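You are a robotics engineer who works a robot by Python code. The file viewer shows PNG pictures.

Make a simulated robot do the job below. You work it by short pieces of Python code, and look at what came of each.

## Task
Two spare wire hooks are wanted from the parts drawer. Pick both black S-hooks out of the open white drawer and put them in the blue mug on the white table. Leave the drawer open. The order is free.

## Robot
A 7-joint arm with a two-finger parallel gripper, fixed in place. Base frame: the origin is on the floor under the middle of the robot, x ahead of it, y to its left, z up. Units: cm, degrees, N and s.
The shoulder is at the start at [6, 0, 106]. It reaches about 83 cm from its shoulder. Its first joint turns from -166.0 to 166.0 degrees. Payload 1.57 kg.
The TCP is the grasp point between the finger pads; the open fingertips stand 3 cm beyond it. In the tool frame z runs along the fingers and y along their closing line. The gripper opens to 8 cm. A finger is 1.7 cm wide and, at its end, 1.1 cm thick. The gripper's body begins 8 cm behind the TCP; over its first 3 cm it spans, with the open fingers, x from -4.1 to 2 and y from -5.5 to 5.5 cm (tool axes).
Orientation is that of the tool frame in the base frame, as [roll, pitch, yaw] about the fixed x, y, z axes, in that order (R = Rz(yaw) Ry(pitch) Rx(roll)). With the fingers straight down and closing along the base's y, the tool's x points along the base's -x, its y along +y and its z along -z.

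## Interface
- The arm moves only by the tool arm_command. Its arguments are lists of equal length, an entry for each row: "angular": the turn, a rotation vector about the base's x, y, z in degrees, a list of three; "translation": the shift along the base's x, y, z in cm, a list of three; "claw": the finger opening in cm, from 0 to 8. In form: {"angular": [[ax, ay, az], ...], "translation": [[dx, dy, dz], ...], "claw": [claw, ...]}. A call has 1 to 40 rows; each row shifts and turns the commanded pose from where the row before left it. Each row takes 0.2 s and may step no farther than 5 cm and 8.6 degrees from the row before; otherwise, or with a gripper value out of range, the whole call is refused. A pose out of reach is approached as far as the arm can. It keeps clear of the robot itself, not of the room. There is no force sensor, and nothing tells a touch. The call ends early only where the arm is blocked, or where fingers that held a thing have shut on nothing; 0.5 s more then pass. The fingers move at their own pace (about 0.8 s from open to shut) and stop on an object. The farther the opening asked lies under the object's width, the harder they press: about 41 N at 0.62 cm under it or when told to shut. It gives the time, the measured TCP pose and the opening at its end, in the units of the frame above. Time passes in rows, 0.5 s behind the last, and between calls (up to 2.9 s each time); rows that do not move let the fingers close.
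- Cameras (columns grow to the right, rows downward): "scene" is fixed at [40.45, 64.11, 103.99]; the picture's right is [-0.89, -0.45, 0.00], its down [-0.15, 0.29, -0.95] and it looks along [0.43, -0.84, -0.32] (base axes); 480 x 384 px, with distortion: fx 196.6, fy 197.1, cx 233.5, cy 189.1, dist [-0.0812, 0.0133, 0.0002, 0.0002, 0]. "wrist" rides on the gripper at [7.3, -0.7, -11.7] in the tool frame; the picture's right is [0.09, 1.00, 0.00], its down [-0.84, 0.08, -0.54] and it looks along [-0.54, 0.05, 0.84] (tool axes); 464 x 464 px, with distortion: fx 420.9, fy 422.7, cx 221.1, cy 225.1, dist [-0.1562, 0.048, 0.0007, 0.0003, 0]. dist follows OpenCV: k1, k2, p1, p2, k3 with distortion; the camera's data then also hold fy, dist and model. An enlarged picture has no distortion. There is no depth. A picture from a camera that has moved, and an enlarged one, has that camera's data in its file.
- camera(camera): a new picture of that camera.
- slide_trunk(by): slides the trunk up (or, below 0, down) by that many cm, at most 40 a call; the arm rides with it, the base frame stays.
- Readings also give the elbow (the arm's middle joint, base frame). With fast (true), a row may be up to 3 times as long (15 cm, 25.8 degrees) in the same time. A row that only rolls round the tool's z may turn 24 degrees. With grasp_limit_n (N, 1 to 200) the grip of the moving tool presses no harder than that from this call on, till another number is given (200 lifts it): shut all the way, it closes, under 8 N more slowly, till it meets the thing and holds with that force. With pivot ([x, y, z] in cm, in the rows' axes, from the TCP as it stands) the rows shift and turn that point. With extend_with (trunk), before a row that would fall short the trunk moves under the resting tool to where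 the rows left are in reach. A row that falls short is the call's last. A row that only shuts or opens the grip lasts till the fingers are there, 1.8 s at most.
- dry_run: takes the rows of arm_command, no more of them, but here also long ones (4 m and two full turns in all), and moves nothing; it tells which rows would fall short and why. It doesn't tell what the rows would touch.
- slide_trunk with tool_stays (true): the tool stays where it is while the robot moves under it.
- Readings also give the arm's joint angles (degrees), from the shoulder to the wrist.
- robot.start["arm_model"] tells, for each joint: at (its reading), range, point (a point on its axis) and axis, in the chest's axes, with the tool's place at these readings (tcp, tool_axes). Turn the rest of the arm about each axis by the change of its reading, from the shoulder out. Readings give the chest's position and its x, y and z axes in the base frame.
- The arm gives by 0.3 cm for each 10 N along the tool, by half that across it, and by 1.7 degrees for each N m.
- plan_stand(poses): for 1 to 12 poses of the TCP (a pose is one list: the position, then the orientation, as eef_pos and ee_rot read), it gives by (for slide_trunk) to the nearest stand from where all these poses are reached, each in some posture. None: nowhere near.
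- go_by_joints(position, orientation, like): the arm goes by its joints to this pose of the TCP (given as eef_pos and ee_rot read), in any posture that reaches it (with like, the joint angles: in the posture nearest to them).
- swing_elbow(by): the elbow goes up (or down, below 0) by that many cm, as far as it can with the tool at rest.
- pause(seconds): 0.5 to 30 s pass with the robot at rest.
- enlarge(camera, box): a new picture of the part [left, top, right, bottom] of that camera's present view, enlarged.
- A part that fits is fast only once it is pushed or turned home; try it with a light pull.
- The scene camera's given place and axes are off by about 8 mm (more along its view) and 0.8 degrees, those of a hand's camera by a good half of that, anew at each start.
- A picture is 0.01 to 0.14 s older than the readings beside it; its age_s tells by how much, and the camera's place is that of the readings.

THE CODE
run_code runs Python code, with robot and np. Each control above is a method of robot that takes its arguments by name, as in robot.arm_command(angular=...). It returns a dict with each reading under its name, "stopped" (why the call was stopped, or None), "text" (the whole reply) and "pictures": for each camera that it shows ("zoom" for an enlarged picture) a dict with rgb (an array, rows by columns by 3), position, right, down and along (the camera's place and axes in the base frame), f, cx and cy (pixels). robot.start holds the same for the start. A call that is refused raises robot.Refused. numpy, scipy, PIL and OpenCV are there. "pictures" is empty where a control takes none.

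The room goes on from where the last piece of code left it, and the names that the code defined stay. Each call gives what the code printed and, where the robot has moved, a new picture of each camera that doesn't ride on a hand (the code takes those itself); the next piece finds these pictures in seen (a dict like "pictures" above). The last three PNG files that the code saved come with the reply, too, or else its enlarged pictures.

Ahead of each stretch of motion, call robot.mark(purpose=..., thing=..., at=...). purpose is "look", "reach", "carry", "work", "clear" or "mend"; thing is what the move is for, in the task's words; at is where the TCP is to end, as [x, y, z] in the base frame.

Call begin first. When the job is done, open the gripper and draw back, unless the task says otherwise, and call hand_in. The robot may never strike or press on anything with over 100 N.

Request:
begin()

```text
The code runs in /workdir/runs/start0.
clock: 0.0
eef_pos: [43.49, 12.3, 110.36]
ee_rot: [-179.9, 0.0, 180.0]
finger_gap: 7.99
joint angles: [30.1, 113.0, -63.9, 87.1, 114.1, -115.2, 67.8]
elbow: [30.89, -11.02, 119.02]
trunk travel left (down, up): [-43.5, 55.5]
chest position: [0.05, -0.04, 106.0]
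chest axes: [[1.0, 0.0, 0.0], [0.0, 1.0, 0.0], [0.0, 0.0, 1.0]]
at 0 s; pictures: scene
```

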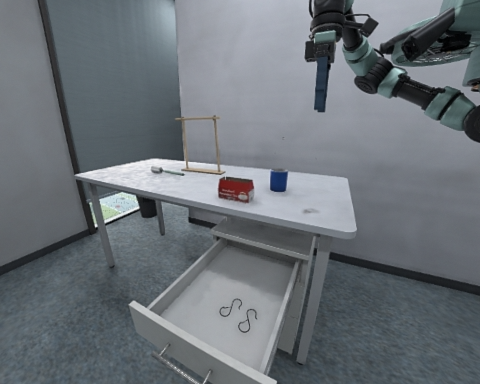

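```python
from PIL import Image
print({k:v for k,v in robot.start.items() if k!='pictures'})
r=robot.camera(camera='wrist')
w0=r['pictures']['wrist']
print({k:v for k,v in w0.items() if k!='rgb'})
Image.fromarray(w0['rgb']).resize((928,928),Image.LANCZOS).save('w0.png')
s0=robot.camera(camera='scene')['pictures']['scene']
print({k:v for k,v in s0.items() if k!='rgb'})
Image.fromarray(s0['rgb']).resize((1440,1152),Image.LANCZOS).save('s0.png')
z1=robot.enlarge(camera='scene',box=[200,280,280,344])['pictures']['zoom']
print({k:v for k,v in z1.items() if k!='rgb'}, z1['rgb'].shape)
Image.fromarray(z1['rgb']).save('z1.png')
```

```text
{'stopped': None, 'text': 'clock: 0.0\neef_pos: [43.49, 12.3, 110.36]\nee_rot: [-179.9, 0.0, 180.0]\nfinger_gap: 7.99\njoint angles: [30.1, 113.0, -63.9, 87.1, 114.1, -115.2, 67.8]\nelbow: [30.89, -11.02, 119.02]\ntrunk travel left (down, up): [-43.5, 55.5]\nchest position: [0.05, -0.04, 106.0]\nchest axes: [[1.0, 0.0, 0.0], [0.0, 1.0, 0.0], [0.0, 0.0, 1.0]]', 'clock': 0.0, 'eef_pos': [43.49, 12.3, 110.36], 'ee_rot': [-179.9, 0.0, 180.0], 'finger_gap': 7.99, 'joint angles': [30.1, 113.0, -63.9, 87.1, 114.1, -115.2, 67.8], 'elbow': [30.89, -11.02, 119.02], 'trunk travel left (down, up)': [-43.5, 55.5], 'chest position': [0.05, -0.04, 106.0], 'chest axes': [[1.0, 0.0, 0.0], [0.0, 1.0, 0.0], [0.0, 0.0, 1.0]], 'arm_model': {'at': [30.14, 112.99, -63.88, 87.12, 114.1, -115.17, 67.78], 'range': [[-164.0, 164.0], [-66.0, 124.0], [-147.0, 147.0], [2.0, 147.0], [-164.0, 164.0], [-115.0, 115.0], [-172.0, 172.0]], 'point': [[6.0, 0.0, 9.0], [6.0, 0.0, 0.0], [13.16, -4.16, 3.52], [30.8, -11.26, 12.94], [36.44, -4.74, 18.13], [43.41, 12.37, 26.79], [43.41, 12.36, 19.79]], 'axis': [[0.0, 0.0, -1.0], [-0.5022, -0.8648, 0.0], [0.7961, -0.4623, 0.3906], [-0.5243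, -0.2045, 0.8266], [0.3418, 0.8385, 0.4243], [0.926, -0.3775, -0.0001], [-0.0005, -0.0009, -1.0]], 'slides': [False, False, False, False, False, False, False], 'tcp': [43.4, 12.35, 4.29], 'tool_axes': [[-1.0, -0.0007, 0.0005], [-0.0007, 1.0, -0.0009], [-0.0005, -0.0009, -1.0]]}}
{'position': array([ 36.18,  11.62, 122.  ]), 'right': array([-9.320e-02,  9.957e-01,  3.000e-04]), 'down': array([0.8378, 0.0782, 0.5404]), 'along': array([ 0.538 ,  0.0506, -0.8415]), 'f': 420.9, 'cx': 221.1, 'cy': 225.1, 'fy': 422.7, 'dist': array([-0.1562,  0.048 ,  0.0007,  0.0003,  0.    ]), 'model': 'radial', 'age_s': 0.076}
{'position': array([ 40.45,  64.11, 103.99]), 'right': array([-0.8917, -0.4526,  0.    ]), 'down': array([-0.1457,  0.287 , -0.9468]), 'along': array([ 0.4285, -0.8443, -0.3218]), 'f': 196.6, 'cx': 233.5, 'cy': 189.1, 'fy': 197.1, 'dist': array([-0.0812,  0.0133,  0.0002,  0.0002,  0.    ]), 'model': 'radial', 'age_s': 0.065}
{'position': array([ 40.45,  64.11, 103.99]), 'right': array([-0.8917, -0.4526,  0.    ]), 'down': array([-0.1457,  0.287 , -0.9468]), 'along': array([ 0.4285, -0.8443, -0.3218]), 'f': 1064.5, 'cx': 202.8, 'cy': -499.5, 'age_s': 0.065} (384, 480, 3)
at 0 s; pictures: w0.png, s0.png, z1.png
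```

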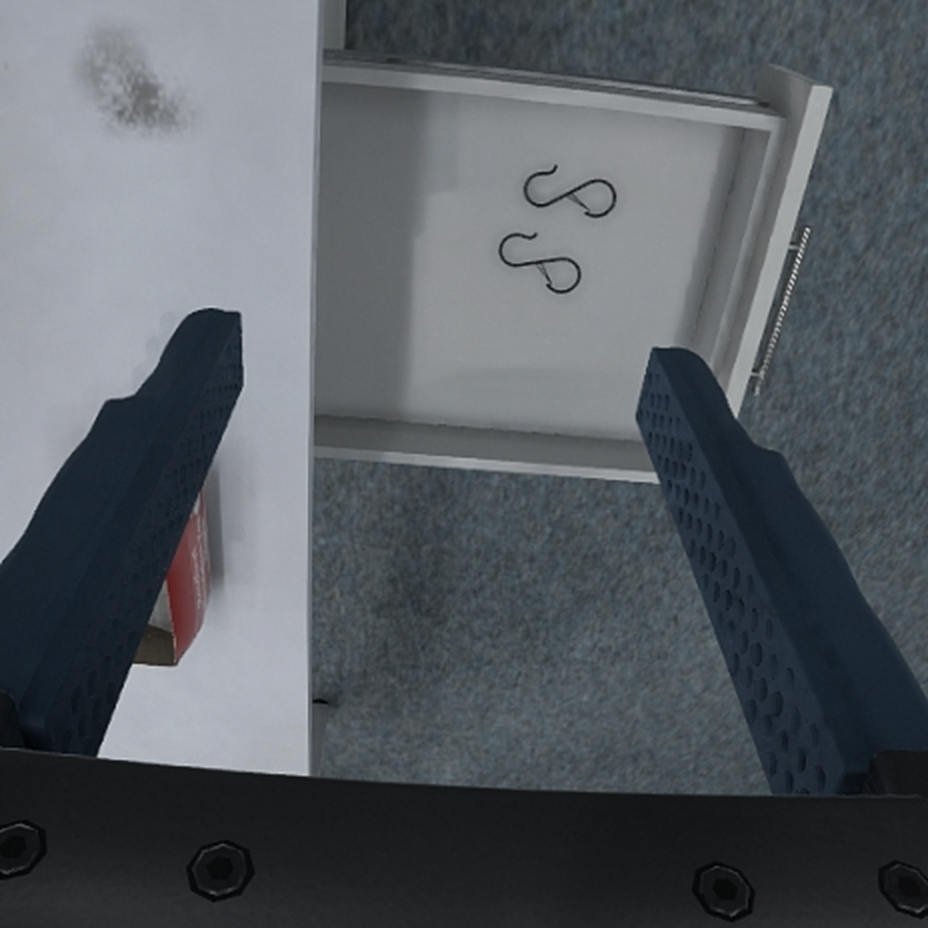

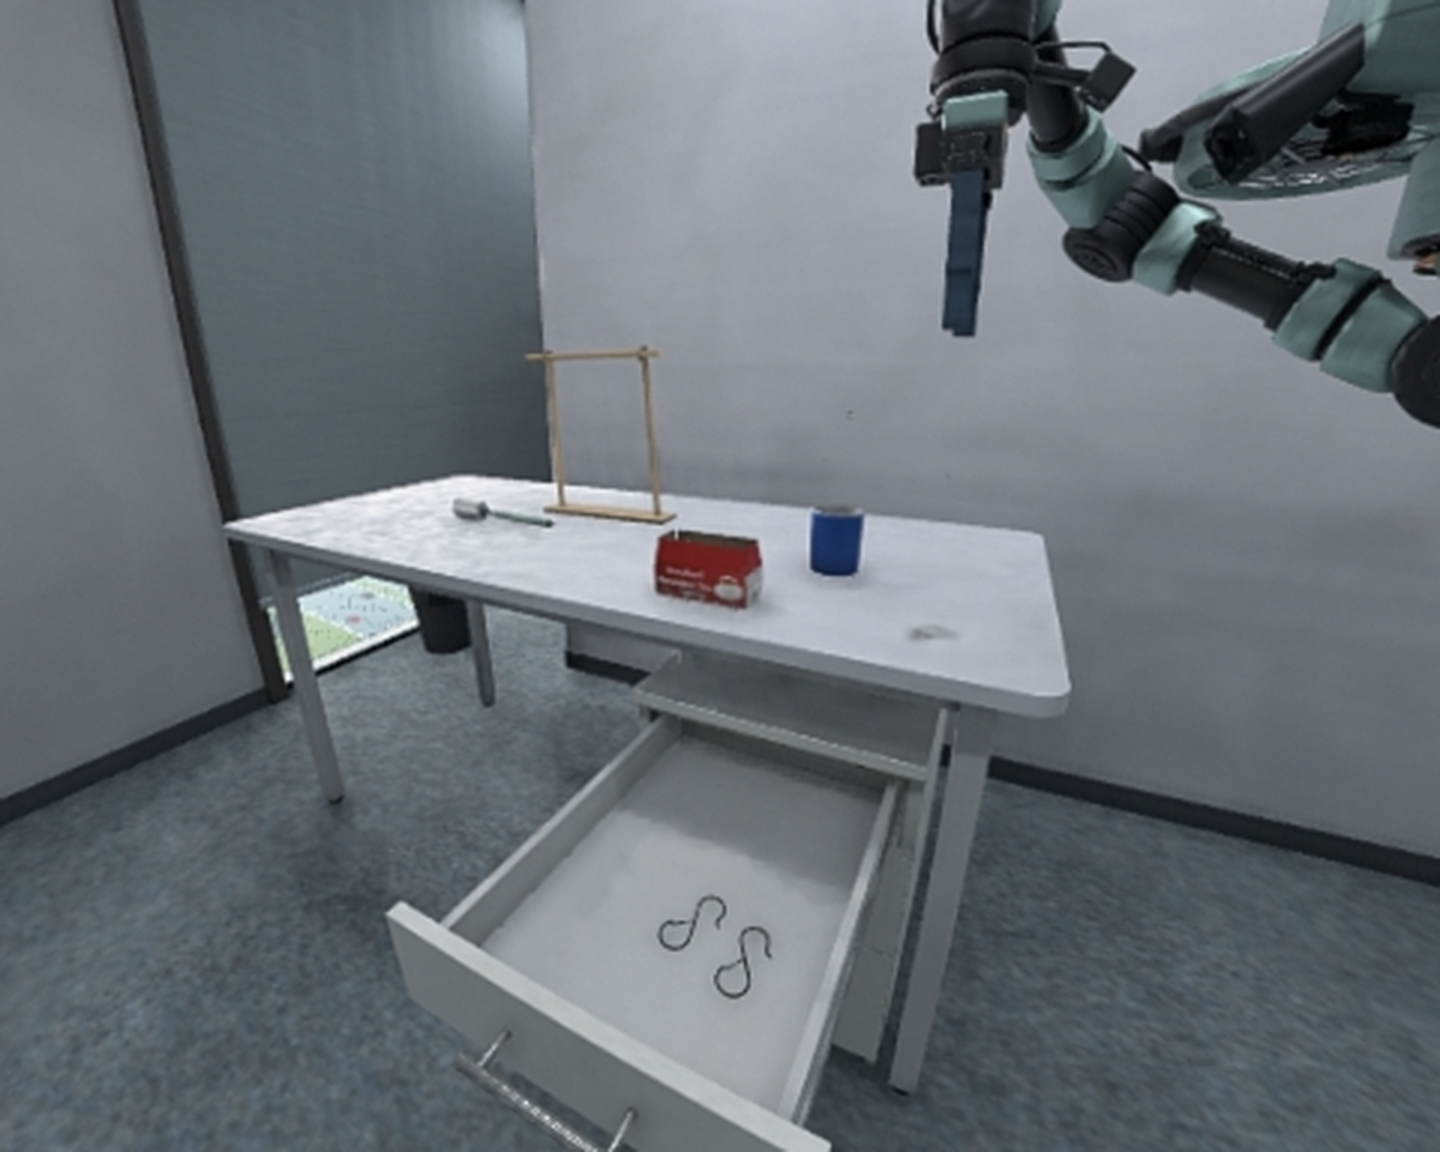

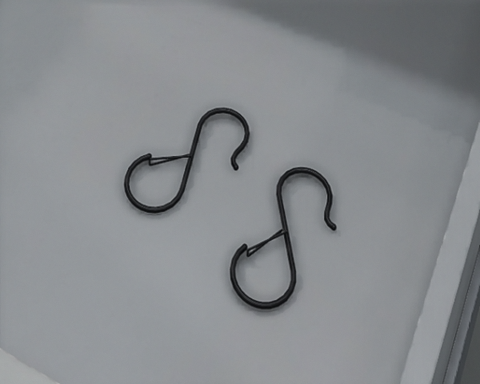

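```python
import cv2
def up(p,name,k=2):
    im=Image.fromarray(p['rgb']); im.resize((im.width*k,im.height*k),Image.LANCZOS).save(name)
def info(p): print({k:v for k,v in p.items() if k!='rgb'}, p['rgb'].shape)
z2=robot.enlarge(camera='wrist',box=[238,74,318,154])['pictures']['zoom']; info(z2); up(z2,'z2.png')
z3=robot.enlarge(camera='scene',box=[240,150,320,214])['pictures']['zoom']; info(z3); up(z3,'z3.png')
up(z1,'z1.png')
```

```text
{'position': array([ 36.18,  11.62, 122.  ]), 'right': array([-9.320e-02,  9.957e-01,  3.000e-04]), 'down': array([0.8378, 0.0782, 0.5404]), 'along': array([ 0.538 ,  0.0506, -0.8415]), 'f': 2332.6, 'cx': -91.4, 'cy': 858.4, 'age_s': 0.076} (464, 464, 3)
{'position': array([ 40.45,  64.11, 103.99]), 'right': array([-0.8917, -0.4526,  0.    ]), 'down': array([-0.1457,  0.287 , -0.9468]), 'along': array([ 0.4285, -0.8443, -0.3218]), 'f': 1156.0, 'cx': -38.2, 'cy': 234.5, 'age_s': 0.065} (384, 480, 3)
at 0 s; pictures: z2.png, z3.png, z1.png
```

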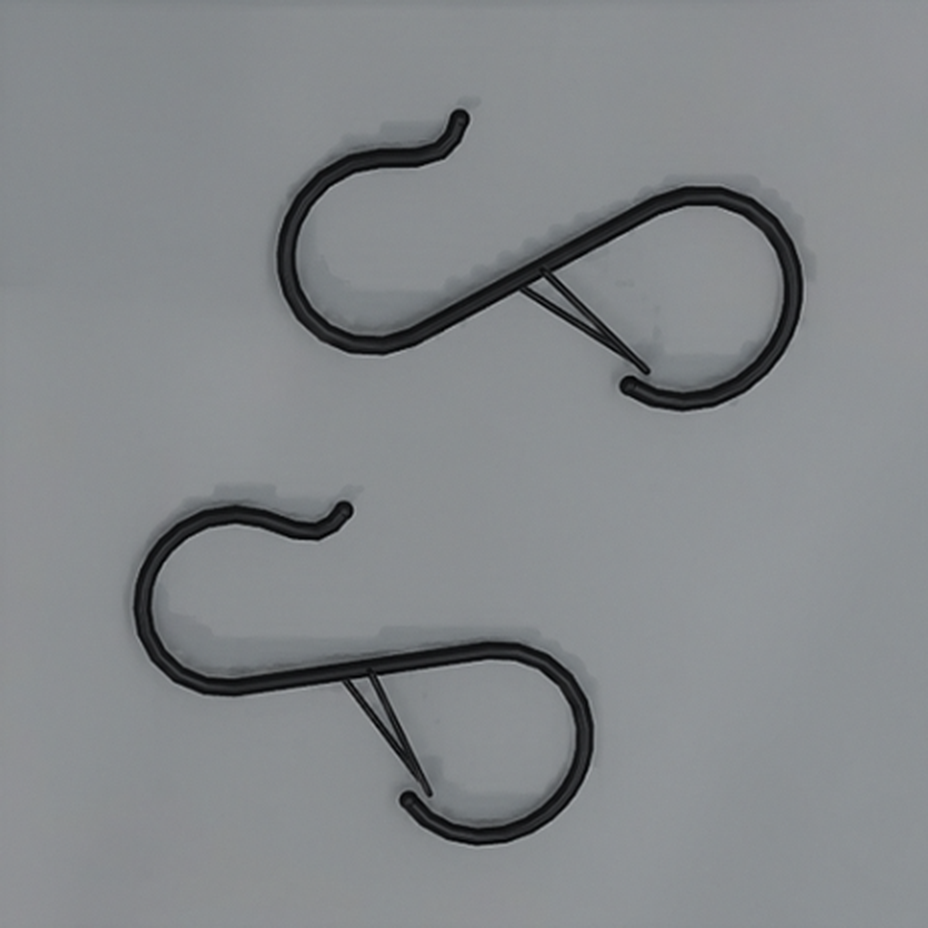

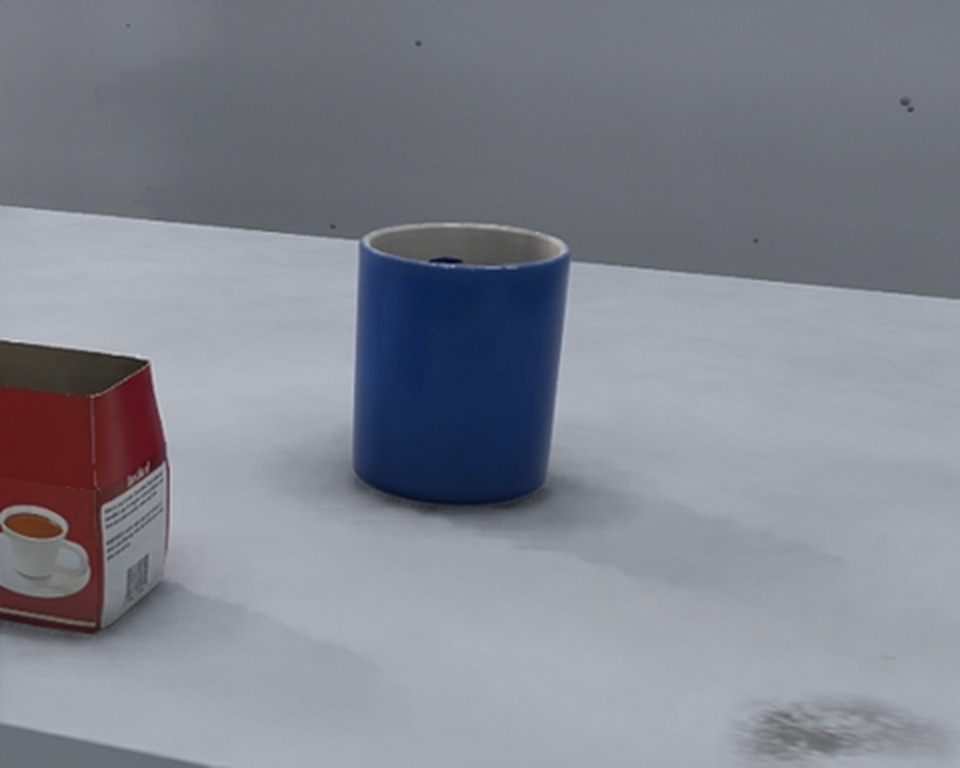

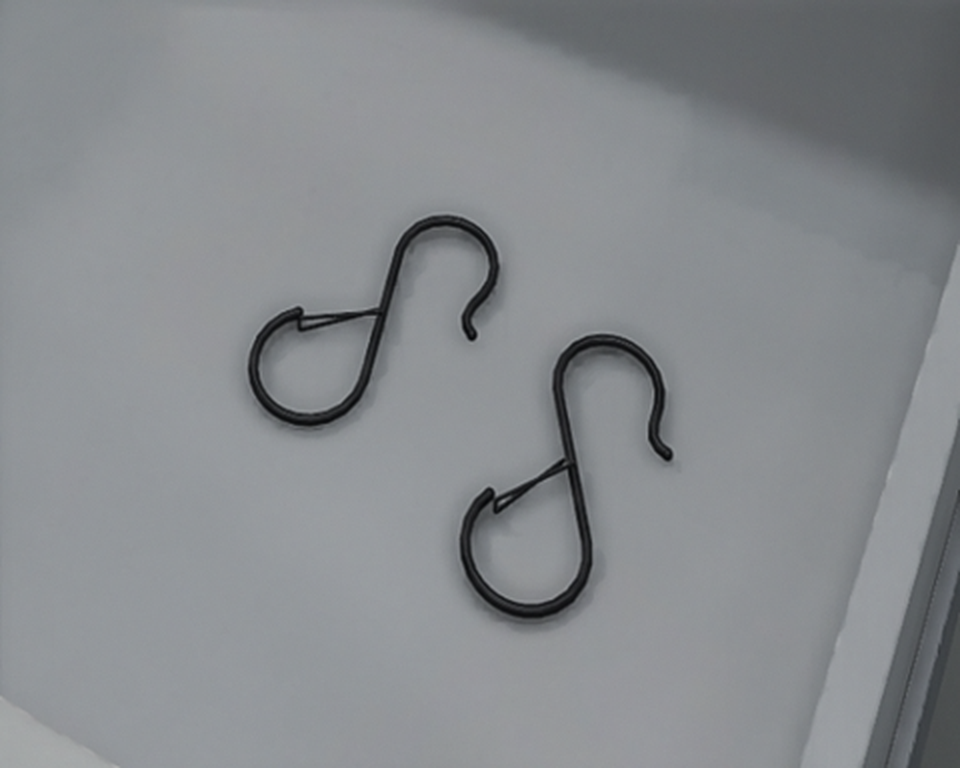

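```python
def ray(p,u,v):
    fx=p['f']; fy=p.get('fy',fx)
    if 'dist' in p and p['dist'] is not None:
        K=np.array([[fx,0,p['cx']],[0,fy,p['cy']],[0,0,1]])
        x,y=cv2.undistortPointsIter(np.array([[[u,v]]],float),K,np.array(p['dist']),None,None,(3,100,1e-9))[0,0]
    else:
        x=(u-p['cx'])/fx; y=(v-p['cy'])/fy
    d=np.array(p['along'])+x*np.array(p['right'])+y*np.array(p['down'])
    return np.array(p['position'],float), d/np.linalg.norm(d)
def rk(p,u,v,k): return ray(p,(u+.5)/k-.5,(v+.5)/k-.5)
def tri(*rays):
    A=np.zeros((3,3));b=np.zeros(3)
    for o,d in rays:
        M=np.eye(3)-np.outer(d,d);A+=M;b+=M@o
    X=np.linalg.solve(A,b)
    return X.round(2),[round(float(np.linalg.norm(np.cross(X-o,d))),2) for o,d in rays]
def onz(r,z):
    o,d=r; return o+d*(z-o[2])/d[2]
def proj(p,X):
    X=np.atleast_2d(X)-np.array(p['position'])
    c=np.stack([X@p['right'],X@p['down'],X@p['along']],1)
    K=np.array([[p['f'],0,p['cx']],[0,p.get('fy',p['f']),p['cy']],[0,0,1]])
    return cv2.projectPoints(c,np.zeros(3),np.zeros(3),K,np.array(p.get('dist',np.zeros(5))))[0][:,0]
try:
    ray(s0,1,1)
except Exception as e:
    print(e)
    def ray(p,u,v):
        fx=p['f']; fy=p.get('fy',fx)
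        x0=(u-p['cx'])/fx; y0=(v-p['cy'])/fy; x,y=x0,y0
        if 'dist' in p:
            k1,k2,p1,p2,k3=p['dist']
            for i in range(100):
                r2=x*x+y*y; c=1+k1*r2+k2*r2*r2+k3*r2**3
                x,y=(x0-2*p1*x*y-p2*(r2+2*x*x))/c,(y0-p1*(r2+2*y*y)-2*p2*x*y)/c
        d=np.array(p['along'])+x*np.array(p['right'])+y*np.array(p['down'])
        return np.array(p['position'],float), d/np.linalg.norm(d)
for n,a,b in [('A tip',(460,119),(667,455)),('A end',(629,385),(489,493)),('A gate',(534,277),(570,463)),('B tip',(344,510),(472,335)),('B end',(408,800),(298,312)),('B gate',(358,670),(384,312))]:
    print(n,tri(rk(z2,*a,2),rk(z1,*b,2)))
print('stain',tri(rk(w0,140,95,2),rk(z3,790,738,2)))
print('drawer front corner',tri(rk(w0,832,88,2),rk(s0,828,1150,3)))
print('box',tri(rk(w0,176,664,2),rk(s0,659,538,3)))
```

```text
A tip (array([53.3 , 23.25, 47.8 ]), [0.09, 0.09])
A end (array([57.09, 26.57, 48.05]), [0.07, 0.07])
A gate (array([55.53, 24.78, 47.99]), [0.1, 0.1])
B tip (array([59.57, 22.4 , 47.79]), [0.1, 0.1])
B end (array([64.31, 24.2 , 48.01]), [0.08, 0.08])
B gate (array([62.14, 23.02, 47.96]), [0.12, 0.12])
stain (array([45.56, -4.5 , 73.72]), [0.32, 0.32])
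drawer front corner (array([42.71, 41.59, 57.41]), [0.06, 0.06])
box (array([81.01, -2.84, 81.88]), [0.04, 0.04])
at 0 s; pictures: none, as the robot has not moved
```

```python
for zt in (73.5,74,75):
    l=onz(rk(z3,353,470,2),zt+.3); r_=onz(rk(z3,547,478,2),zt+.3); f_=onz(rk(z3,450,506,2),zt)
    c=(l+r_)/2
    o,d=rk(z3,465,245,2); t=np.linalg.norm(c[:2]-o[:2])/np.linalg.norm(d[:2])
    print(zt,c.round(2),np.linalg.norm(l-r_).round(2),f_.round(2),'top',(o+t*d).round(2))
print('table edge',onz(rk(w0,320,10,2),74),onz(rk(w0,310,770,2),74))
for n,a in [('near wall',(325,75)),('near wall',(775,125)),('far wall',(316,452)),('far wall',(655,474))]:
    print(n,onz(rk(w0,*a,2),54.5).round(1))
for n,a in [('near floor',(440,95)),('front floor',(725,130)),('front floor',(685,340)),('far floor',(320,417)),('far floor',(635,441))]:
    print(n,onz(rk(w0,*a,2),47.7).round(1))
def topview(p,z,x0,x1,y0,y1,s=40):
    # picture: columns = +y, rows = +x
    xs=np.arange(x0,x1,1/s); ys=np.arange(y0,y1,1/s)
    X,Y=np.meshgrid(xs,ys,indexing='ij')
    uv=proj(p,np.stack([X.ravel(),Y.ravel(),np.full(X.size,z)],1)).reshape(*X.shape,2).astype(np.float32)
    return cv2.remap(p['rgb'],uv[...,0],uv[...,1],cv2.INTER_CUBIC)
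def grid(im,x0,x1,y0,y1,s=40):
    im=im.copy()
    for x in range(int(np.ceil(x0)),int(x1)+1):
        cv2.line(im,(0,int((x-x0)*s)),(im.shape[1],int((x-x0)*s)),(170,170,90),1);cv2.putText(im,str(x),(2,int((x-x0)*s)-2),0,.45,(255,255,0),1)
    for y in range(int(np.ceil(y0)),int(y1)+1):
        cv2.line(im,(int((y-y0)*s),0),(int((y-y0)*s),im.shape[0]),(170,170,90),1);cv2.putText(im,str(y),(int((y-y0)*s)+2,12),0,.45,(255,255,0),1)
    return im
B=(50,68,15,33)
Image.fromarray(grid(topview(z2,47.9,*B,50),*B,50)).save('t.png')
zg=robot.enlarge(camera='scene',box=[270,10,400,114])['pictures']['zoom']; up(zg,'zg.png')
zf=robot.enlarge(camera='scene',box=[285,56,365,120])['pictures']['zoom']; up(zf,'zf.png')
```

```text
73.5 [ 61.49 -24.19  73.8 ] 7.68 [ 60.67 -21.25  73.5 ] top [ 61.57 -24.17  83.24]
74 [ 61.14 -22.73  74.3 ] 7.55 [ 60.34 -19.85  74.  ] top [ 61.22 -22.71  83.59]
75 [ 60.45 -19.81  75.3 ] 7.3 [ 59.68 -17.05  75.  ] top [ 60.53 -19.79  84.27]
table edge [40.15458182  5.52303551 74.        ] [102.82670265   5.52743557  74.        ]
near wall [46.4  3.6 54.5]
near wall [46.4 39.1 54.5]
far wall [80.6  3.6 54.5]
far wall [80.1 36.6 54.5]
near floor [48.3 12.5 47.7]
front floor [48.4 37.5 47.7]
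front floor [68.7 38.6 47.7]
far floor [80.8  3.2 47.7]
far floor [80.6 36.1 47.7]
at 0 s; pictures: t.png, zg.png, zf.png
```

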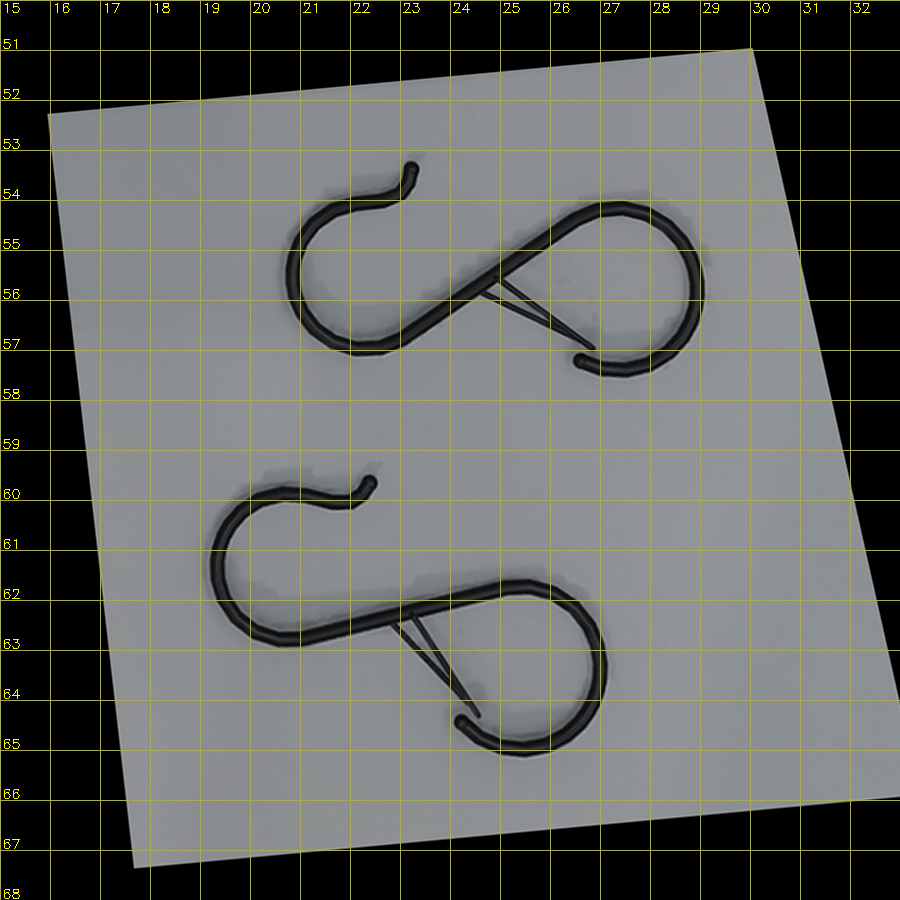

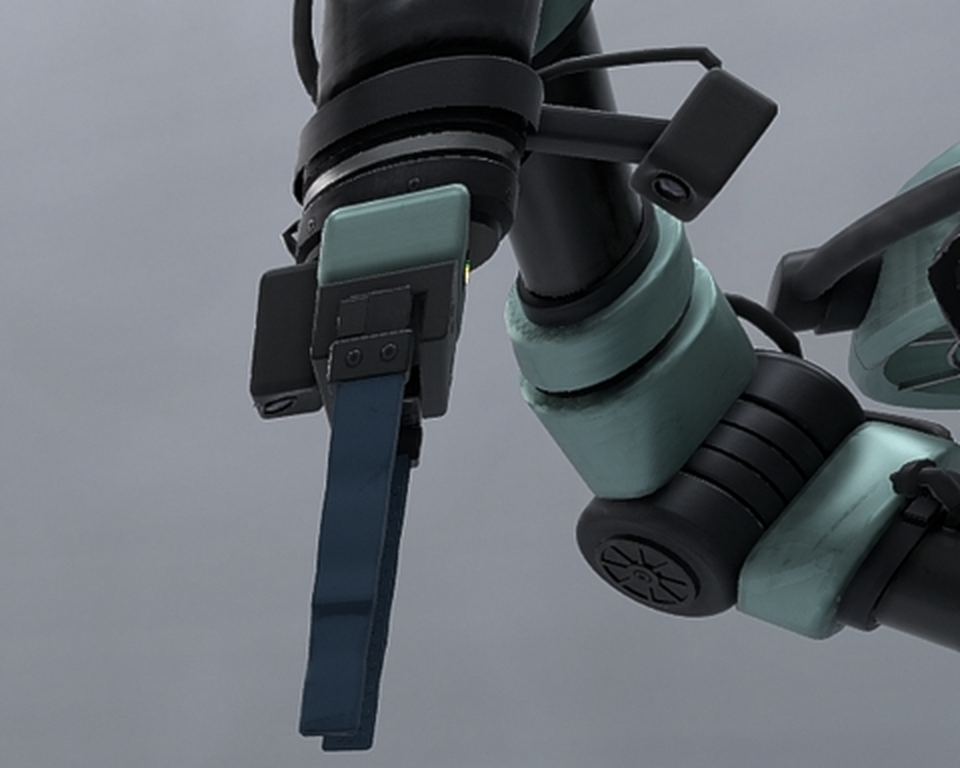

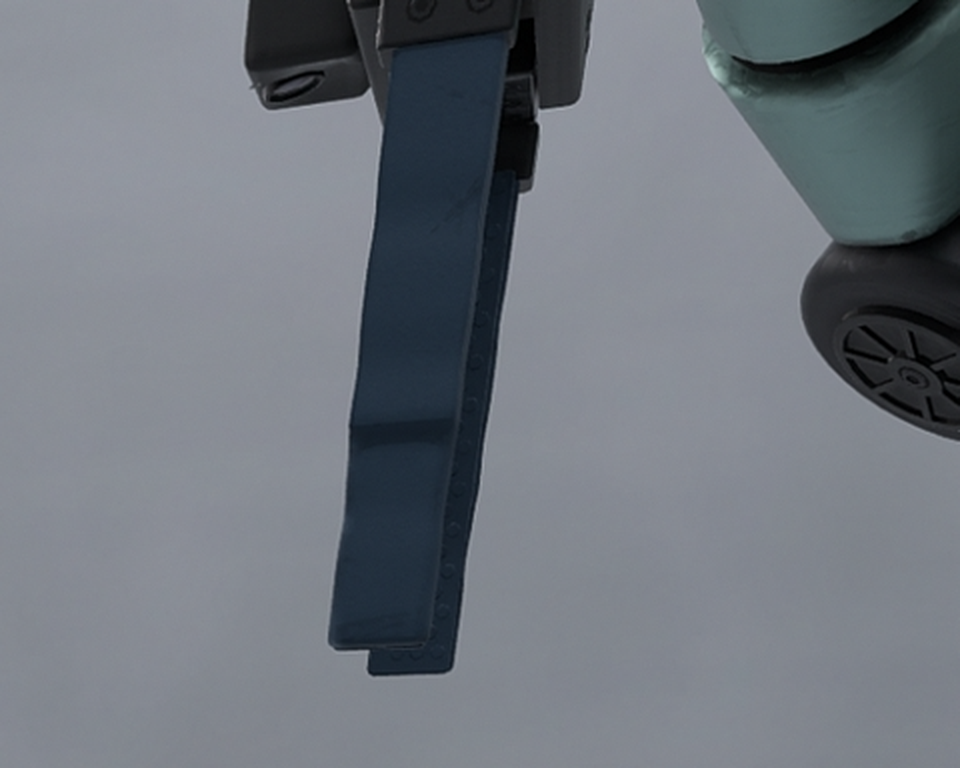

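```python
from scipy.spatial.transform import Rotation as Rot, Slerp
for a in [(1068,690),(1040,695),(1045,535),(228,525)]: print('table',onz(rk(s0,*a,3),74).round(1))
for a in [(655,592),(745,608),(762,595)]: print('box',onz(rk(s0,*a,3),74).round(1))
o,d=rk(s0,1145,145,3); print('head',o+d*(0-o[1])/d[1], o+d*(15-o[1])/d[1])
for P in ([55.8,27.4,50.8,180,0,90],[55.5,22.3,50.8,180,0,90],[61.35,20.75,50.8,180,0,80],[63.35,25.4,50.8,180,0,70],[60.8,19.4,50.8,180,0,160]):
    print(P,robot.plan_stand(poses=[P])['text'])
print(robot.dry_run(angular=[[0,0,-90]],translation=[[10,10,-30]],claw=[5]))
za=robot.enlarge(camera='wrist',box=[55,140,135,220])['pictures']['zoom']; up(za,'za.png')
zb=robot.enlarge(camera='wrist',box=[305,160,385,240])['pictures']['zoom']; up(zb,'zb.png')
zr=robot.enlarge(camera='scene',box=[300,0,480,144])['pictures']['zoom']; up(zr,'zr.png')
```

```text
table [30.4  2.6 74. ]
table [33.   4.9 74. ]
table [ 29.6 -63.1  74. ]
table [184.7   5.8  74. ]
box [81.5 -2.3 74. ]
box [67.9 -2.7 74. ]
box [67.6 -8.1 74. ]
head [ 32.07063178   0.         122.56465095] [ 34.03117652  15.         118.21868676]
[55.8, 27.4, 50.8, 180, 0, 90] by: -30.0
[55.5, 22.3, 50.8, 180, 0, 90] by: -30.0
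[61.35, 20.75, 50.8, 180, 0, 80] by: None
[63.35, 25.4, 50.8, 180, 0, 70] by: None
[60.8, 19.4, 50.8, 180, 0, 160] by: None
{'stopped': None, 'text': 'every row is in reach', 'every row is in reach': '', 'pictures': {}}
at 0 s; pictures: scene, za.png, zb.png, zr.png
```

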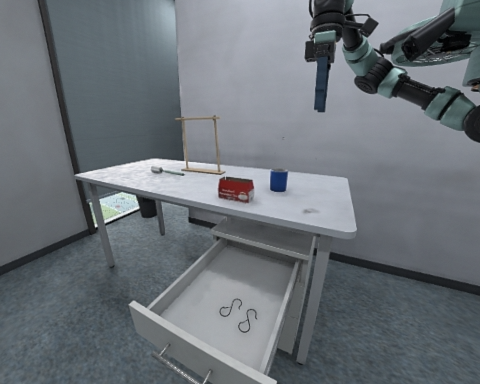

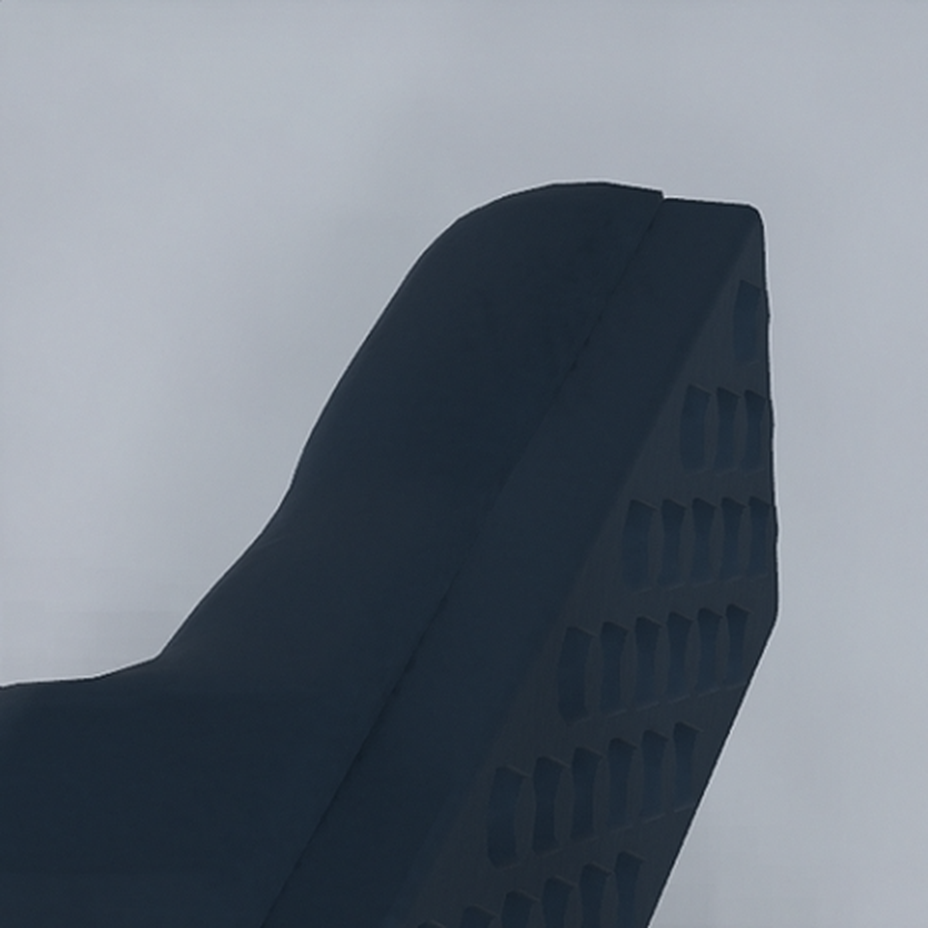

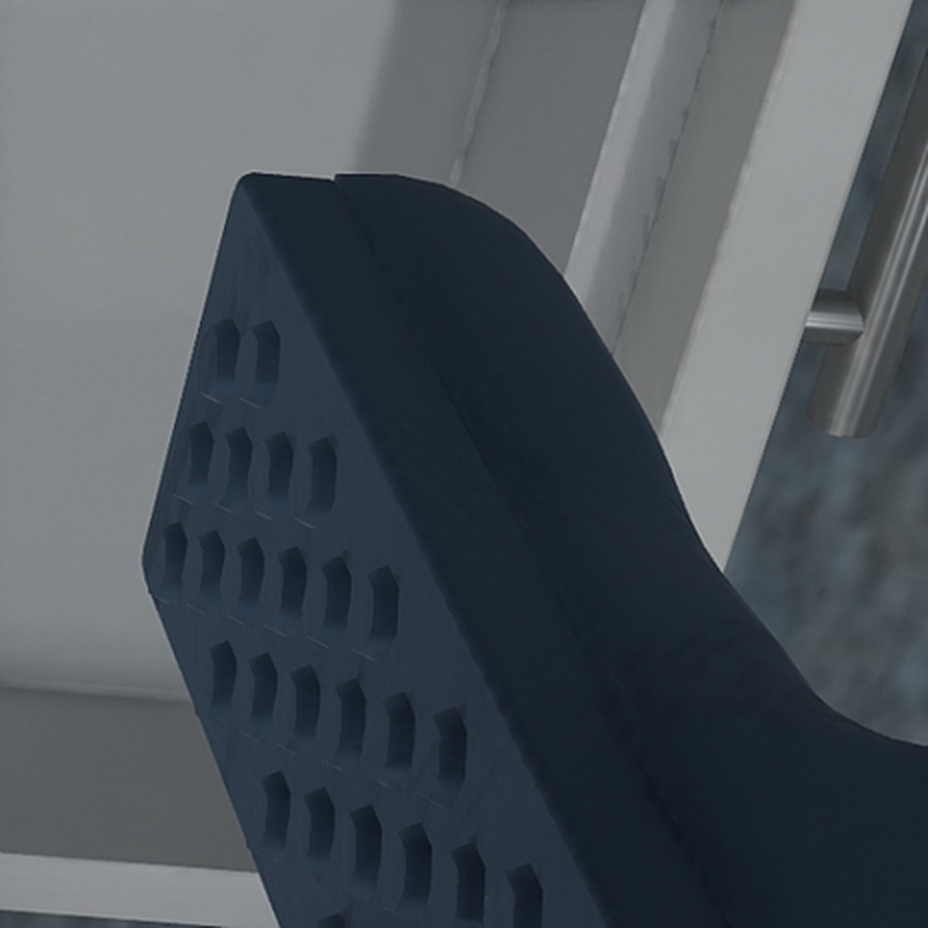

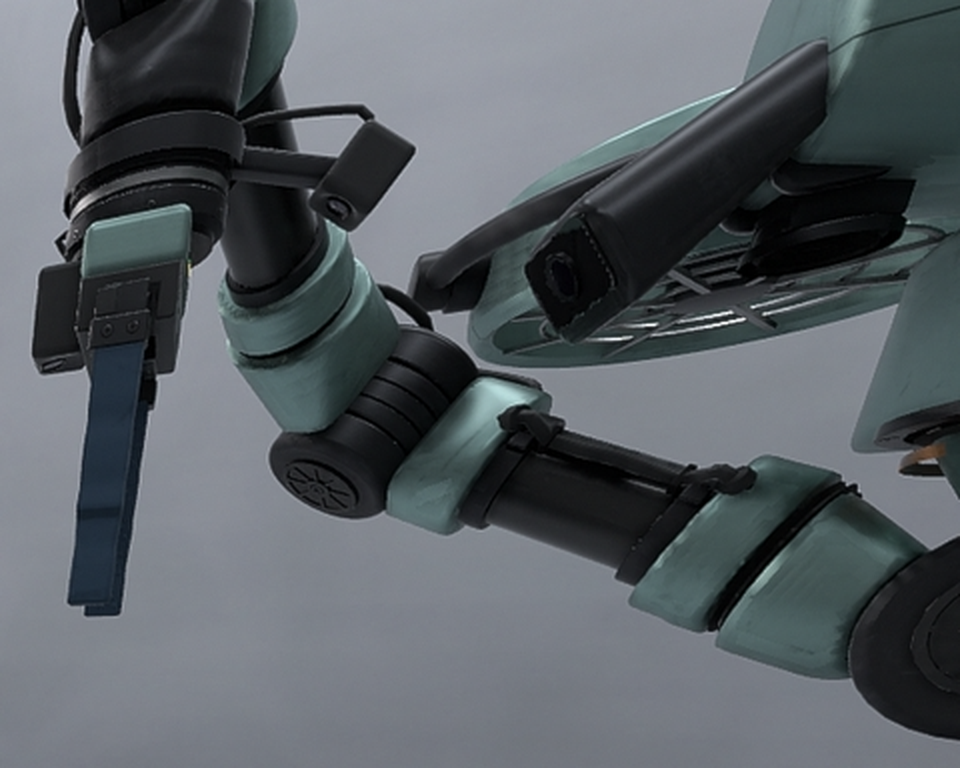

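```python
M=robot.start['arm_model']
Q0=np.array(M['at']); PT=np.array(M['point']); AX=np.array(M['axis']); RG=np.array(M['range'])
def fk(q,chest=np.array([0.05,-0.04,106.])):
    R=np.eye(3); t=np.zeros(3); pts=[]; axs=[]
    for i in range(7):
        pts.append(R@PT[i]+t+chest); axs.append(R@AX[i])
        Ri=Rot.from_rotvec(AX[i]/np.linalg.norm(AX[i])*np.radians(q[i]-Q0[i])).as_matrix()
        t=t+R@(PT[i]-Ri@PT[i]); R=R@Ri
    return R@np.array(M['tcp'])+t+chest, R@np.array(M['tool_axes']).T, np.array(pts), np.array(axs)
print(fk(Q0)[0])
p0=np.array(robot.start['eef_pos']); R0=Rot.from_euler('xyz',robot.start['ee_rot'],degrees=True)
def dry(poses,p=p0,R=R0):
    A=[];T=[]
    for pp,RR in poses:
        A.append((RR*R.inv()).as_rotvec(degrees=True).tolist());T.append((np.array(pp)-p).tolist());p=np.array(pp,float);R=RR
    return robot.dry_run(angular=A,translation=T,claw=[5]*len(A))['text']
def E(*a): return Rot.from_euler('xyz',a,degrees=True)
for sh in (76,80,84,88):
    for nm,xy,yaw in (('Abig',(55.8,27.4),90),('Bsmall',(61.35,20.75),80),('Bnear',(59.9,20.8),80)):
        print(sh,nm,dry([((xy[0]-4,xy[1],60+106-sh),E(180,0,yaw)),((*xy,50.8+106-sh),E(180,0,yaw))]))
```

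```text
[ 43.45  12.31 110.29]
76 Abig every row is in reach
76 Bsmall every row is in reach
76 Bnear every row is in reach
80 Abig every row is in reach
80 Bsmall every row is in reach
80 Bnear every row is in reach
84 Abig every row is in reach
84 Bsmall every row is in reach
84 Bnear every row is in reach
88 Abig every row is in reach
88 Bsmall would fall short: row 2 (row 2: the arm is stretched; short by 0.7 cm and 0.0 degrees; the last pose is in reach with the trunk moved by -5.0 cm; with extend_with the robot looks for a place from which the rows are in reach)
88 Bnear every row is in reach
at 0 s; pictures: scene
```

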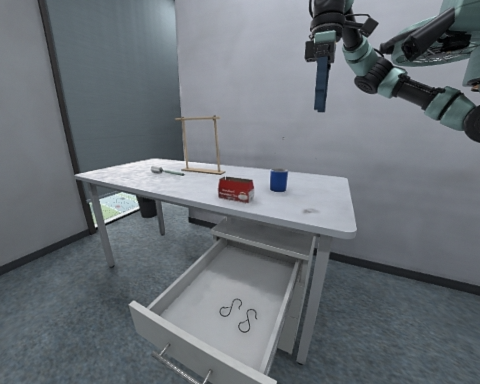

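```python
from scipy.optimize import least_squares
def ik(p,R,sh,q3,qi=None):
    ch=np.array([0.05,-0.04,sh])
    def f(q):
        a,b,_,_=fk(q,ch)
        return np.r_[a-p,Rot.from_matrix(b@R.as_matrix().T).as_rotvec()*30,(q[2]-q3)*.1]
    if qi is None: qi=np.array([-25,90,q3,50,-q3*1.3,-70,0.])
    s=least_squares(f,qi,bounds=(RG[:,0]-1,RG[:,1]+1)); return s.x,s.cost
np.set_printoptions(suppress=True,precision=2,linewidth=160)
for nm,p,R,sh in (('A',(55.5,22.3,50.8),E(180,0,288),82),('Aup',(55.5,22.3,56),E(180,0,288),82),('A',(55.5,22.3,50.8),E(180,0,288),92),('B',(61.35,20.75,50.8),E(180,0,268),82),
   ('mug',(59.5,-20.5,86),Rot.from_euler('z',-45,degrees=True)*Rot.from_euler('y',-68,degrees=True)*E(180,0,0),106)):
    for q3 in (-30,0,30,60):
        q,c=ik(np.array(p),R,sh,q3); pts=fk(q,np.array([0.05,-0.04,sh]))[2]
        print(nm,sh,q,round(c,4),'elbow',pts[3],'wrist',pts[5])
for z in (58,60,62): print('cab',onz(rk(s0,640,695,3),z),onz(rk(s0,925,775,3),z))
for p,pts in ((za,[(.85,-4,3),(-.85,-4,3)]),(zb,[(.85,4,3),(-.85,4,3)])):
    print(proj(p,p0+R0.apply(pts))*2+.5)
print(proj(zf,p0+R0.apply([(.85,-4,3),(-.85,-4,3),(.85,4,3),(-.85,4,3)]))*2+.5)
```

```text
A 82 [  -9.61   53.96  -30.     60.13   25.21 -108.32  -71.22] 0.0 elbow [31.24  5.76 66.47] wrist [55.5  22.31 73.3 ]
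A 82 [ -24.31   50.82   -0.     60.13   -0.   -110.96  -83.7 ] 0.0 elbow [28.99 10.33 65.39] wrist [55.5  22.31 73.3 ]
A 82 [ -39.     53.95   30.     60.13  -25.21 -108.32  -96.18] 0.0 elbow [27.05 15.03 66.47] wrist [55.5  22.31 73.3 ]
A 82 [ -50.37   63.72   60.     60.13  -51.98  -99.69 -107.26] 0.0 elbow [25.65 19.53 70.08] wrist [55.51 22.31 73.3 ]
Aup 82 [  -9.19   58.34  -30.     62.74   27.89 -114.52  -69.57] 0.0 elbow [32.37  5.76 68.48] wrist [55.5  22.31 78.5 ]
Aup 82 [ -24.31   55.9     0.     60.21   -0.01 -116.    -83.7 ] 0.2267 elbow [30.24 10.89 67.69] wrist [56.   22.53 78.18]
Aup 82 [ -39.42   58.33   30.     62.74  -27.89 -114.51  -97.82] 0.0 elbow [27.8  15.89 68.49] wrist [55.5  22.31 78.5 ]
Aup 82 [ -51.17   68.89   60.     62.74  -56.55 -104.47 -109.5 ] 0.0 elbow [25.98 20.55 72.62] wrist [55.51 22.31 78.5 ]
A 92 [-12.08  49.83 -30.    47.24  22.49 -92.76 -74.37] 0.0 elbow [29.8   6.59 74.65] wrist [55.5  22.31 73.3 ]
A 92 [-24.31  47.36  -0.    47.24  -0.   -94.61 -83.7 ] 0.0 elbow [28.03  9.9  73.9 ] wrist [55.5  22.31 73.3 ]
A 92 [-36.54  49.82  30.    47.24 -22.49 -92.75 -93.03] 0.0 elbow [26.73 13.41 74.65] wrist [55.5  22.31 73.3 ]
A 92 [ -45.84   57.32   60.     47.24  -46.9   -86.71 -101.73] 0.0 elbow [26.09 16.85 77.09] wrist [55.5  22.31 73.3 ]
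B 82 [-13.71  69.6  -30.    27.49  28.01 -93.76 -60.93] 0.0 elbow [33.9   8.31 74.  ] wrist [61.35 20.76 73.3 ]
B 82 [-20.6   67.87   0.    27.49   0.   -95.37 -67.41] 0.0 elbow [33.13 10.15 73.5 ] wrist [61.35 20.76 73.3 ]
B 82 [-27.5   69.59  30.    27.49 -28.01 -93.75 -73.89] 0.0 elbow [32.5  12.03 74.  ] wrist [61.35 20.76 73.3 ]
B 82 [-32.61  74.45  60.    27.49 -56.56 -89.12 -78.97] 0.0 elbow [32.15 13.55 75.43] wrist [61.36 20.76 73.3 ]
mug 106 [  33.07   22.8   -30.    106.38  -32.27  -73.4  -140.85] 0.0 elbow [18.64 -6.43 79.36] wrist [44.75 -5.74 94.43]
mug 106 [   8.4    20.33   -0.    106.38  -36.57  -68.11 -149.  ] 0.0 elbow [19.17 -1.97 78.92] wrist [44.75 -5.74 94.43]
mug 106 [ -16.27   22.79   30.    106.38  -40.18  -62.31 -157.05] 0.0 elbow [19.95  2.45 79.36] wrist [44.75 -5.74 94.43]
mug 106 [ -37.91   33.05   60.    106.38  -44.15  -52.68 -169.59] 0.0 elbow [21.58  8.74 81.68] wrist [44.75 -5.74 94.43]
cab [83.37 -0.21 58.  ] [42.63  0.2  58.  ]
cab [81.51  2.58 60.  ] [42.54  2.98 60.  ]
cab [79.64  5.38 62.  ] [42.44  5.76 62.  ]
[[722.16 158.34]
 [741.93 600.26]]
[[241.69 129.47]
 [135.03 553.09]]
[[487.7  644.1 ]
 [406.19 646.5 ]
 [473.72 618.47]
 [379.02 621.72]]
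at 0 s; pictures: none, as the robot has not moved
```

```python
def Rmug(az,tilt,psi): return Rot.from_euler('z',az,degrees=True)*Rot.from_euler('y',-tilt,degrees=True)*E(180,0,psi)
qi=np.array([-45,85,100,55,-90,-85,-110.])
for nm,p,R,sh in (('Apre',(55.5,22.3,86),E(180,0,288),106),('A',(55.5,22.3,50.8),E(180,0,288),82),('B',(61.35,20.75,50.8),E(180,0,268),82),
   ('mug75',(60.3,-20,86),Rmug(-75,68,21),82),('mug90',(61,-20,86),Rmug(-90,68,21),82),('mug90up',(61,-20,95),Rmug(-90,68,21),82)):
    for q3 in (75,100,120):
        q,c=ik(np.array(p),R,sh,q3,qi); pts=fk(q,np.array([0.05,-0.04,sh]))[2]
        print(nm,sh,q,round(c,4),'elbow',pts[3],'wrist',pts[5])
qA,_=ik(np.array((55.5,22.3,86)),E(180,0,288),106,100,qi)
for t in np.linspace(0,1,7):
    a,b,pts,_=fk(Q0+(qA-Q0)*t); print(a,b[:,2],pts[3])
```

```text
Apre 106 [ -54.65   84.02   75.     62.98  -77.69 -100.49 -114.42] 0.0 elbow [ 25.74  22.68 103.67] wrist [ 55.51  22.31 108.5 ]
Apre 106 [ -55.32   99.12  100.     62.98 -102.7   -85.38 -114.36] 0.0 elbow [ 25.41  22.69 110.25] wrist [ 55.51  22.31 108.5 ]
Apre 106 [ -51.25  109.96  120.     62.98 -122.45  -74.73 -109.87] 0.0 elbow [ 26.07  20.71 114.84] wrist [ 55.51  22.31 108.5 ]
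A 82 [ -53.66   71.03   75.     60.13  -66.16  -92.9  -111.35] 0.0 elbow [25.37 21.29 73.  ] wrist [55.51 22.31 73.3 ]
A 82 [ -54.3    85.23  100.     60.12  -90.82  -78.97 -114.18] 0.0 elbow [25.9  22.46 79.  ] wrist [55.51 22.31 73.3 ]
A 82 [ -50.39   96.    120.     60.12 -111.44  -67.73 -111.87] 0.0 elbow [27.2  21.39 83.65] wrist [55.51 22.31 73.3 ]
B 82 [-34.02  77.75  75.    27.49 -71.15 -85.91 -80.54] 0.0 elbow [32.13 14.04 76.42] wrist [61.36 20.76 73.3 ]
B 82 [-34.29  83.79 100.    27.48 -96.02 -79.89 -81.22] 0.0 elbow [32.33 14.27 78.25] wrist [61.36 20.76 73.3 ]
B 82 [ -32.61   88.39  120.     27.48 -116.44  -75.2   -79.81] 0.0 elbow [32.69 13.89 79.66] wrist [61.36 20.76 73.3 ]
mug75 82 [ -39.12   96.21   75.     78.1  -136.03  -50.96 -156.11] 0.0 elbow [30.97 16.46 86.04] wrist [54.91  0.15 94.42]
mug75 82 [ -40.61  110.38   92.38   78.   -165.    -43.92 -139.42] 0.2965 elbow [29.4  16.   92.35] wrist [54.93  0.1  94.43]
mug75 82 [ -40.28  110.7    92.82   77.75 -165.    -43.88 -139.55] 3.7766 elbow [29.45 15.83 92.48] wrist [55.   -0.06 94.46]
mug90 82 [ -27.29   96.74   75.     53.27 -146.75  -73.01 -136.79] 0.0 elbow [33.78 10.98 86.32] wrist [61.01  0.86 94.42]
mug90 82 [ -28.08  104.71   90.87   52.95 -165.    -69.92 -129.18] 0.4273 elbow [33.08 10.95 89.59] wrist [61.06  0.8  94.47]
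mug90 82 [ -27.57  104.99   91.39   52.22 -165.    -70.27 -129.16] 4.2008 elbow [33.15 10.7  89.71] wrist [61.17  0.67 94.57]
mug90up 82 [ -19.37  107.58   75.     35.51 -150.98  -83.09 -139.16] 0.0 elbow [33.77  6.61 91.82] wrist [ 61.01   0.86 103.42]
mug90up 82 [ -18.23  112.02   89.15   32.33 -165.    -83.24 -134.78] 0.6399 elbow [33.39  5.78 93.31] wrist [ 61.29   0.77 103.6 ]
mug90up 82 [  -1.21  111.59   96.05    1.   -165.    -98.99 -130.87] 3.342 elbow [34.12 -2.46 92.76] wrist [ 61.9    0.62 104.06]
[ 43.45  12.31 110.29] [-0. -0. -1.] [ 30.85 -11.3  118.94]
[ 48.15  20.21 126.81] [ 0.57  0.38 -0.73] [ 32.72  -5.76 118.87]
[ 50.81  16.68 142.2 ] [ 0.79  0.55 -0.26] [ 33.59  -0.34 118.29]
[ 58.43   6.93 143.31] [ 0.9   0.43 -0.11] [ 33.61   5.16 117.07]
[ 67.35   4.37 127.6 ] [ 0.85  0.33 -0.41] [ 32.57  10.97 115.2 ]
[ 67.02  12.22 104.68] [ 0.49  0.26 -0.83] [ 29.98  16.99 112.84]
[55.5 22.3 86. ] [-0. -0. -1.] [ 25.41  22.69 110.25]
at 0 s; pictures: none, as the robot has not moved
```

```python
from scipy.interpolate import CubicSpline, PchipInterpolator
from scipy.spatial.transform import RotationSpline
S=dict(p=p0.copy(),R=E(180,0,180),g=8.0,last=robot.start)
def show(r):
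    S['last']=r
    print(r['text'])
    print('cmd',S['p'],S['R'].as_euler('xyz',degrees=True))
def plan(way,vmax=4.0,wmax=8.0,ramp=3):
    # way: list of (pos,R,gap); smooth path through them with soft start and stop
    P=np.array([S['p']]+[w[0] for w in way],float); Rs=Rot.concatenate([S['R']]+[w[1] for w in way]); G=np.array([S['g']]+[w[2] for w in way])
    L=np.maximum(np.linalg.norm(np.diff(P,axis=0),axis=1)/vmax,np.degrees((Rs[1:]*Rs[:-1].inv()).magnitude())/wmax)+1e-6
    k=np.r_[0,np.cumsum(L)]
    fp=PchipInterpolator(k,P); fr=Slerp(k,Rs)
    u=np.linspace(0,k[-1],600); pp=fp(u); rr=fr(u)
    c=np.r_[0,np.cumsum(np.maximum(np.linalg.norm(np.diff(pp,axis=0),axis=1)/vmax,np.degrees((rr[1:]*rr[:-1].inv()).magnitude())/wmax)+1e-9)]
    n=1
    while True:
        i=np.arange(n); w=np.minimum(1,np.minimum(i+1,n-i)/(ramp+1))
        if w.sum()>=c[-1]: break
        n+=1
    uu=np.clip(np.interp(np.r_[0,np.cumsum(w)]/w.sum()*c[-1],c,u),0,k[-1])
    pp=fp(uu); rr=fr(uu); gg=np.interp(uu,k,G)
    rows=dict(angular=(rr[1:]*rr[:-1].inv()).as_rotvec(degrees=True).tolist(),translation=np.diff(pp,axis=0).tolist(),claw=gg[1:].round(3).tolist())
    return rows,pp,rr,gg
def go(way,vmax=4.0,wmax=8.0,ramp=3,**kw):
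    rows,pp,rr,gg=plan(way,vmax,wmax,ramp)
    r=robot.arm_command(**rows,**kw)
    S.update(p=pp[-1].copy(),R=rr[-1],g=float(gg[-1])); print(len(rows['claw']),'rows'); show(r); return r
robot.mark(purpose='reach',thing='first black S-hook',at=[55.5,22.3,50.8])
r=go([((52,20.5,76),E(180,0,270),4.8)])
```

```text
15 rows
clock: 3.4
eef_pos: [51.79, 20.49, 75.99]
ee_rot: [179.9, -0.1, -90.1]
finger_gap: 4.9
joint angles: [14.4, 82.7, -94.8, 76.6, 83.8, -83.8, -27.1]
elbow: [35.71, -4.59, 102.03]
joints allow a turn about the tool's z of: [200.0, -140.0]
trunk travel left (down, up): [-43.5, 55.5]
chest position: [-0.1, -0.06, 106.04]
chest axes: [[1.0, 0.0, 0.0], [0.0, 1.0, 0.0], [0.0, 0.0, 1.0]]
cmd [52.  20.5 76. ] [-180.    0.  -90.]
at 3 s; pictures: scene
```

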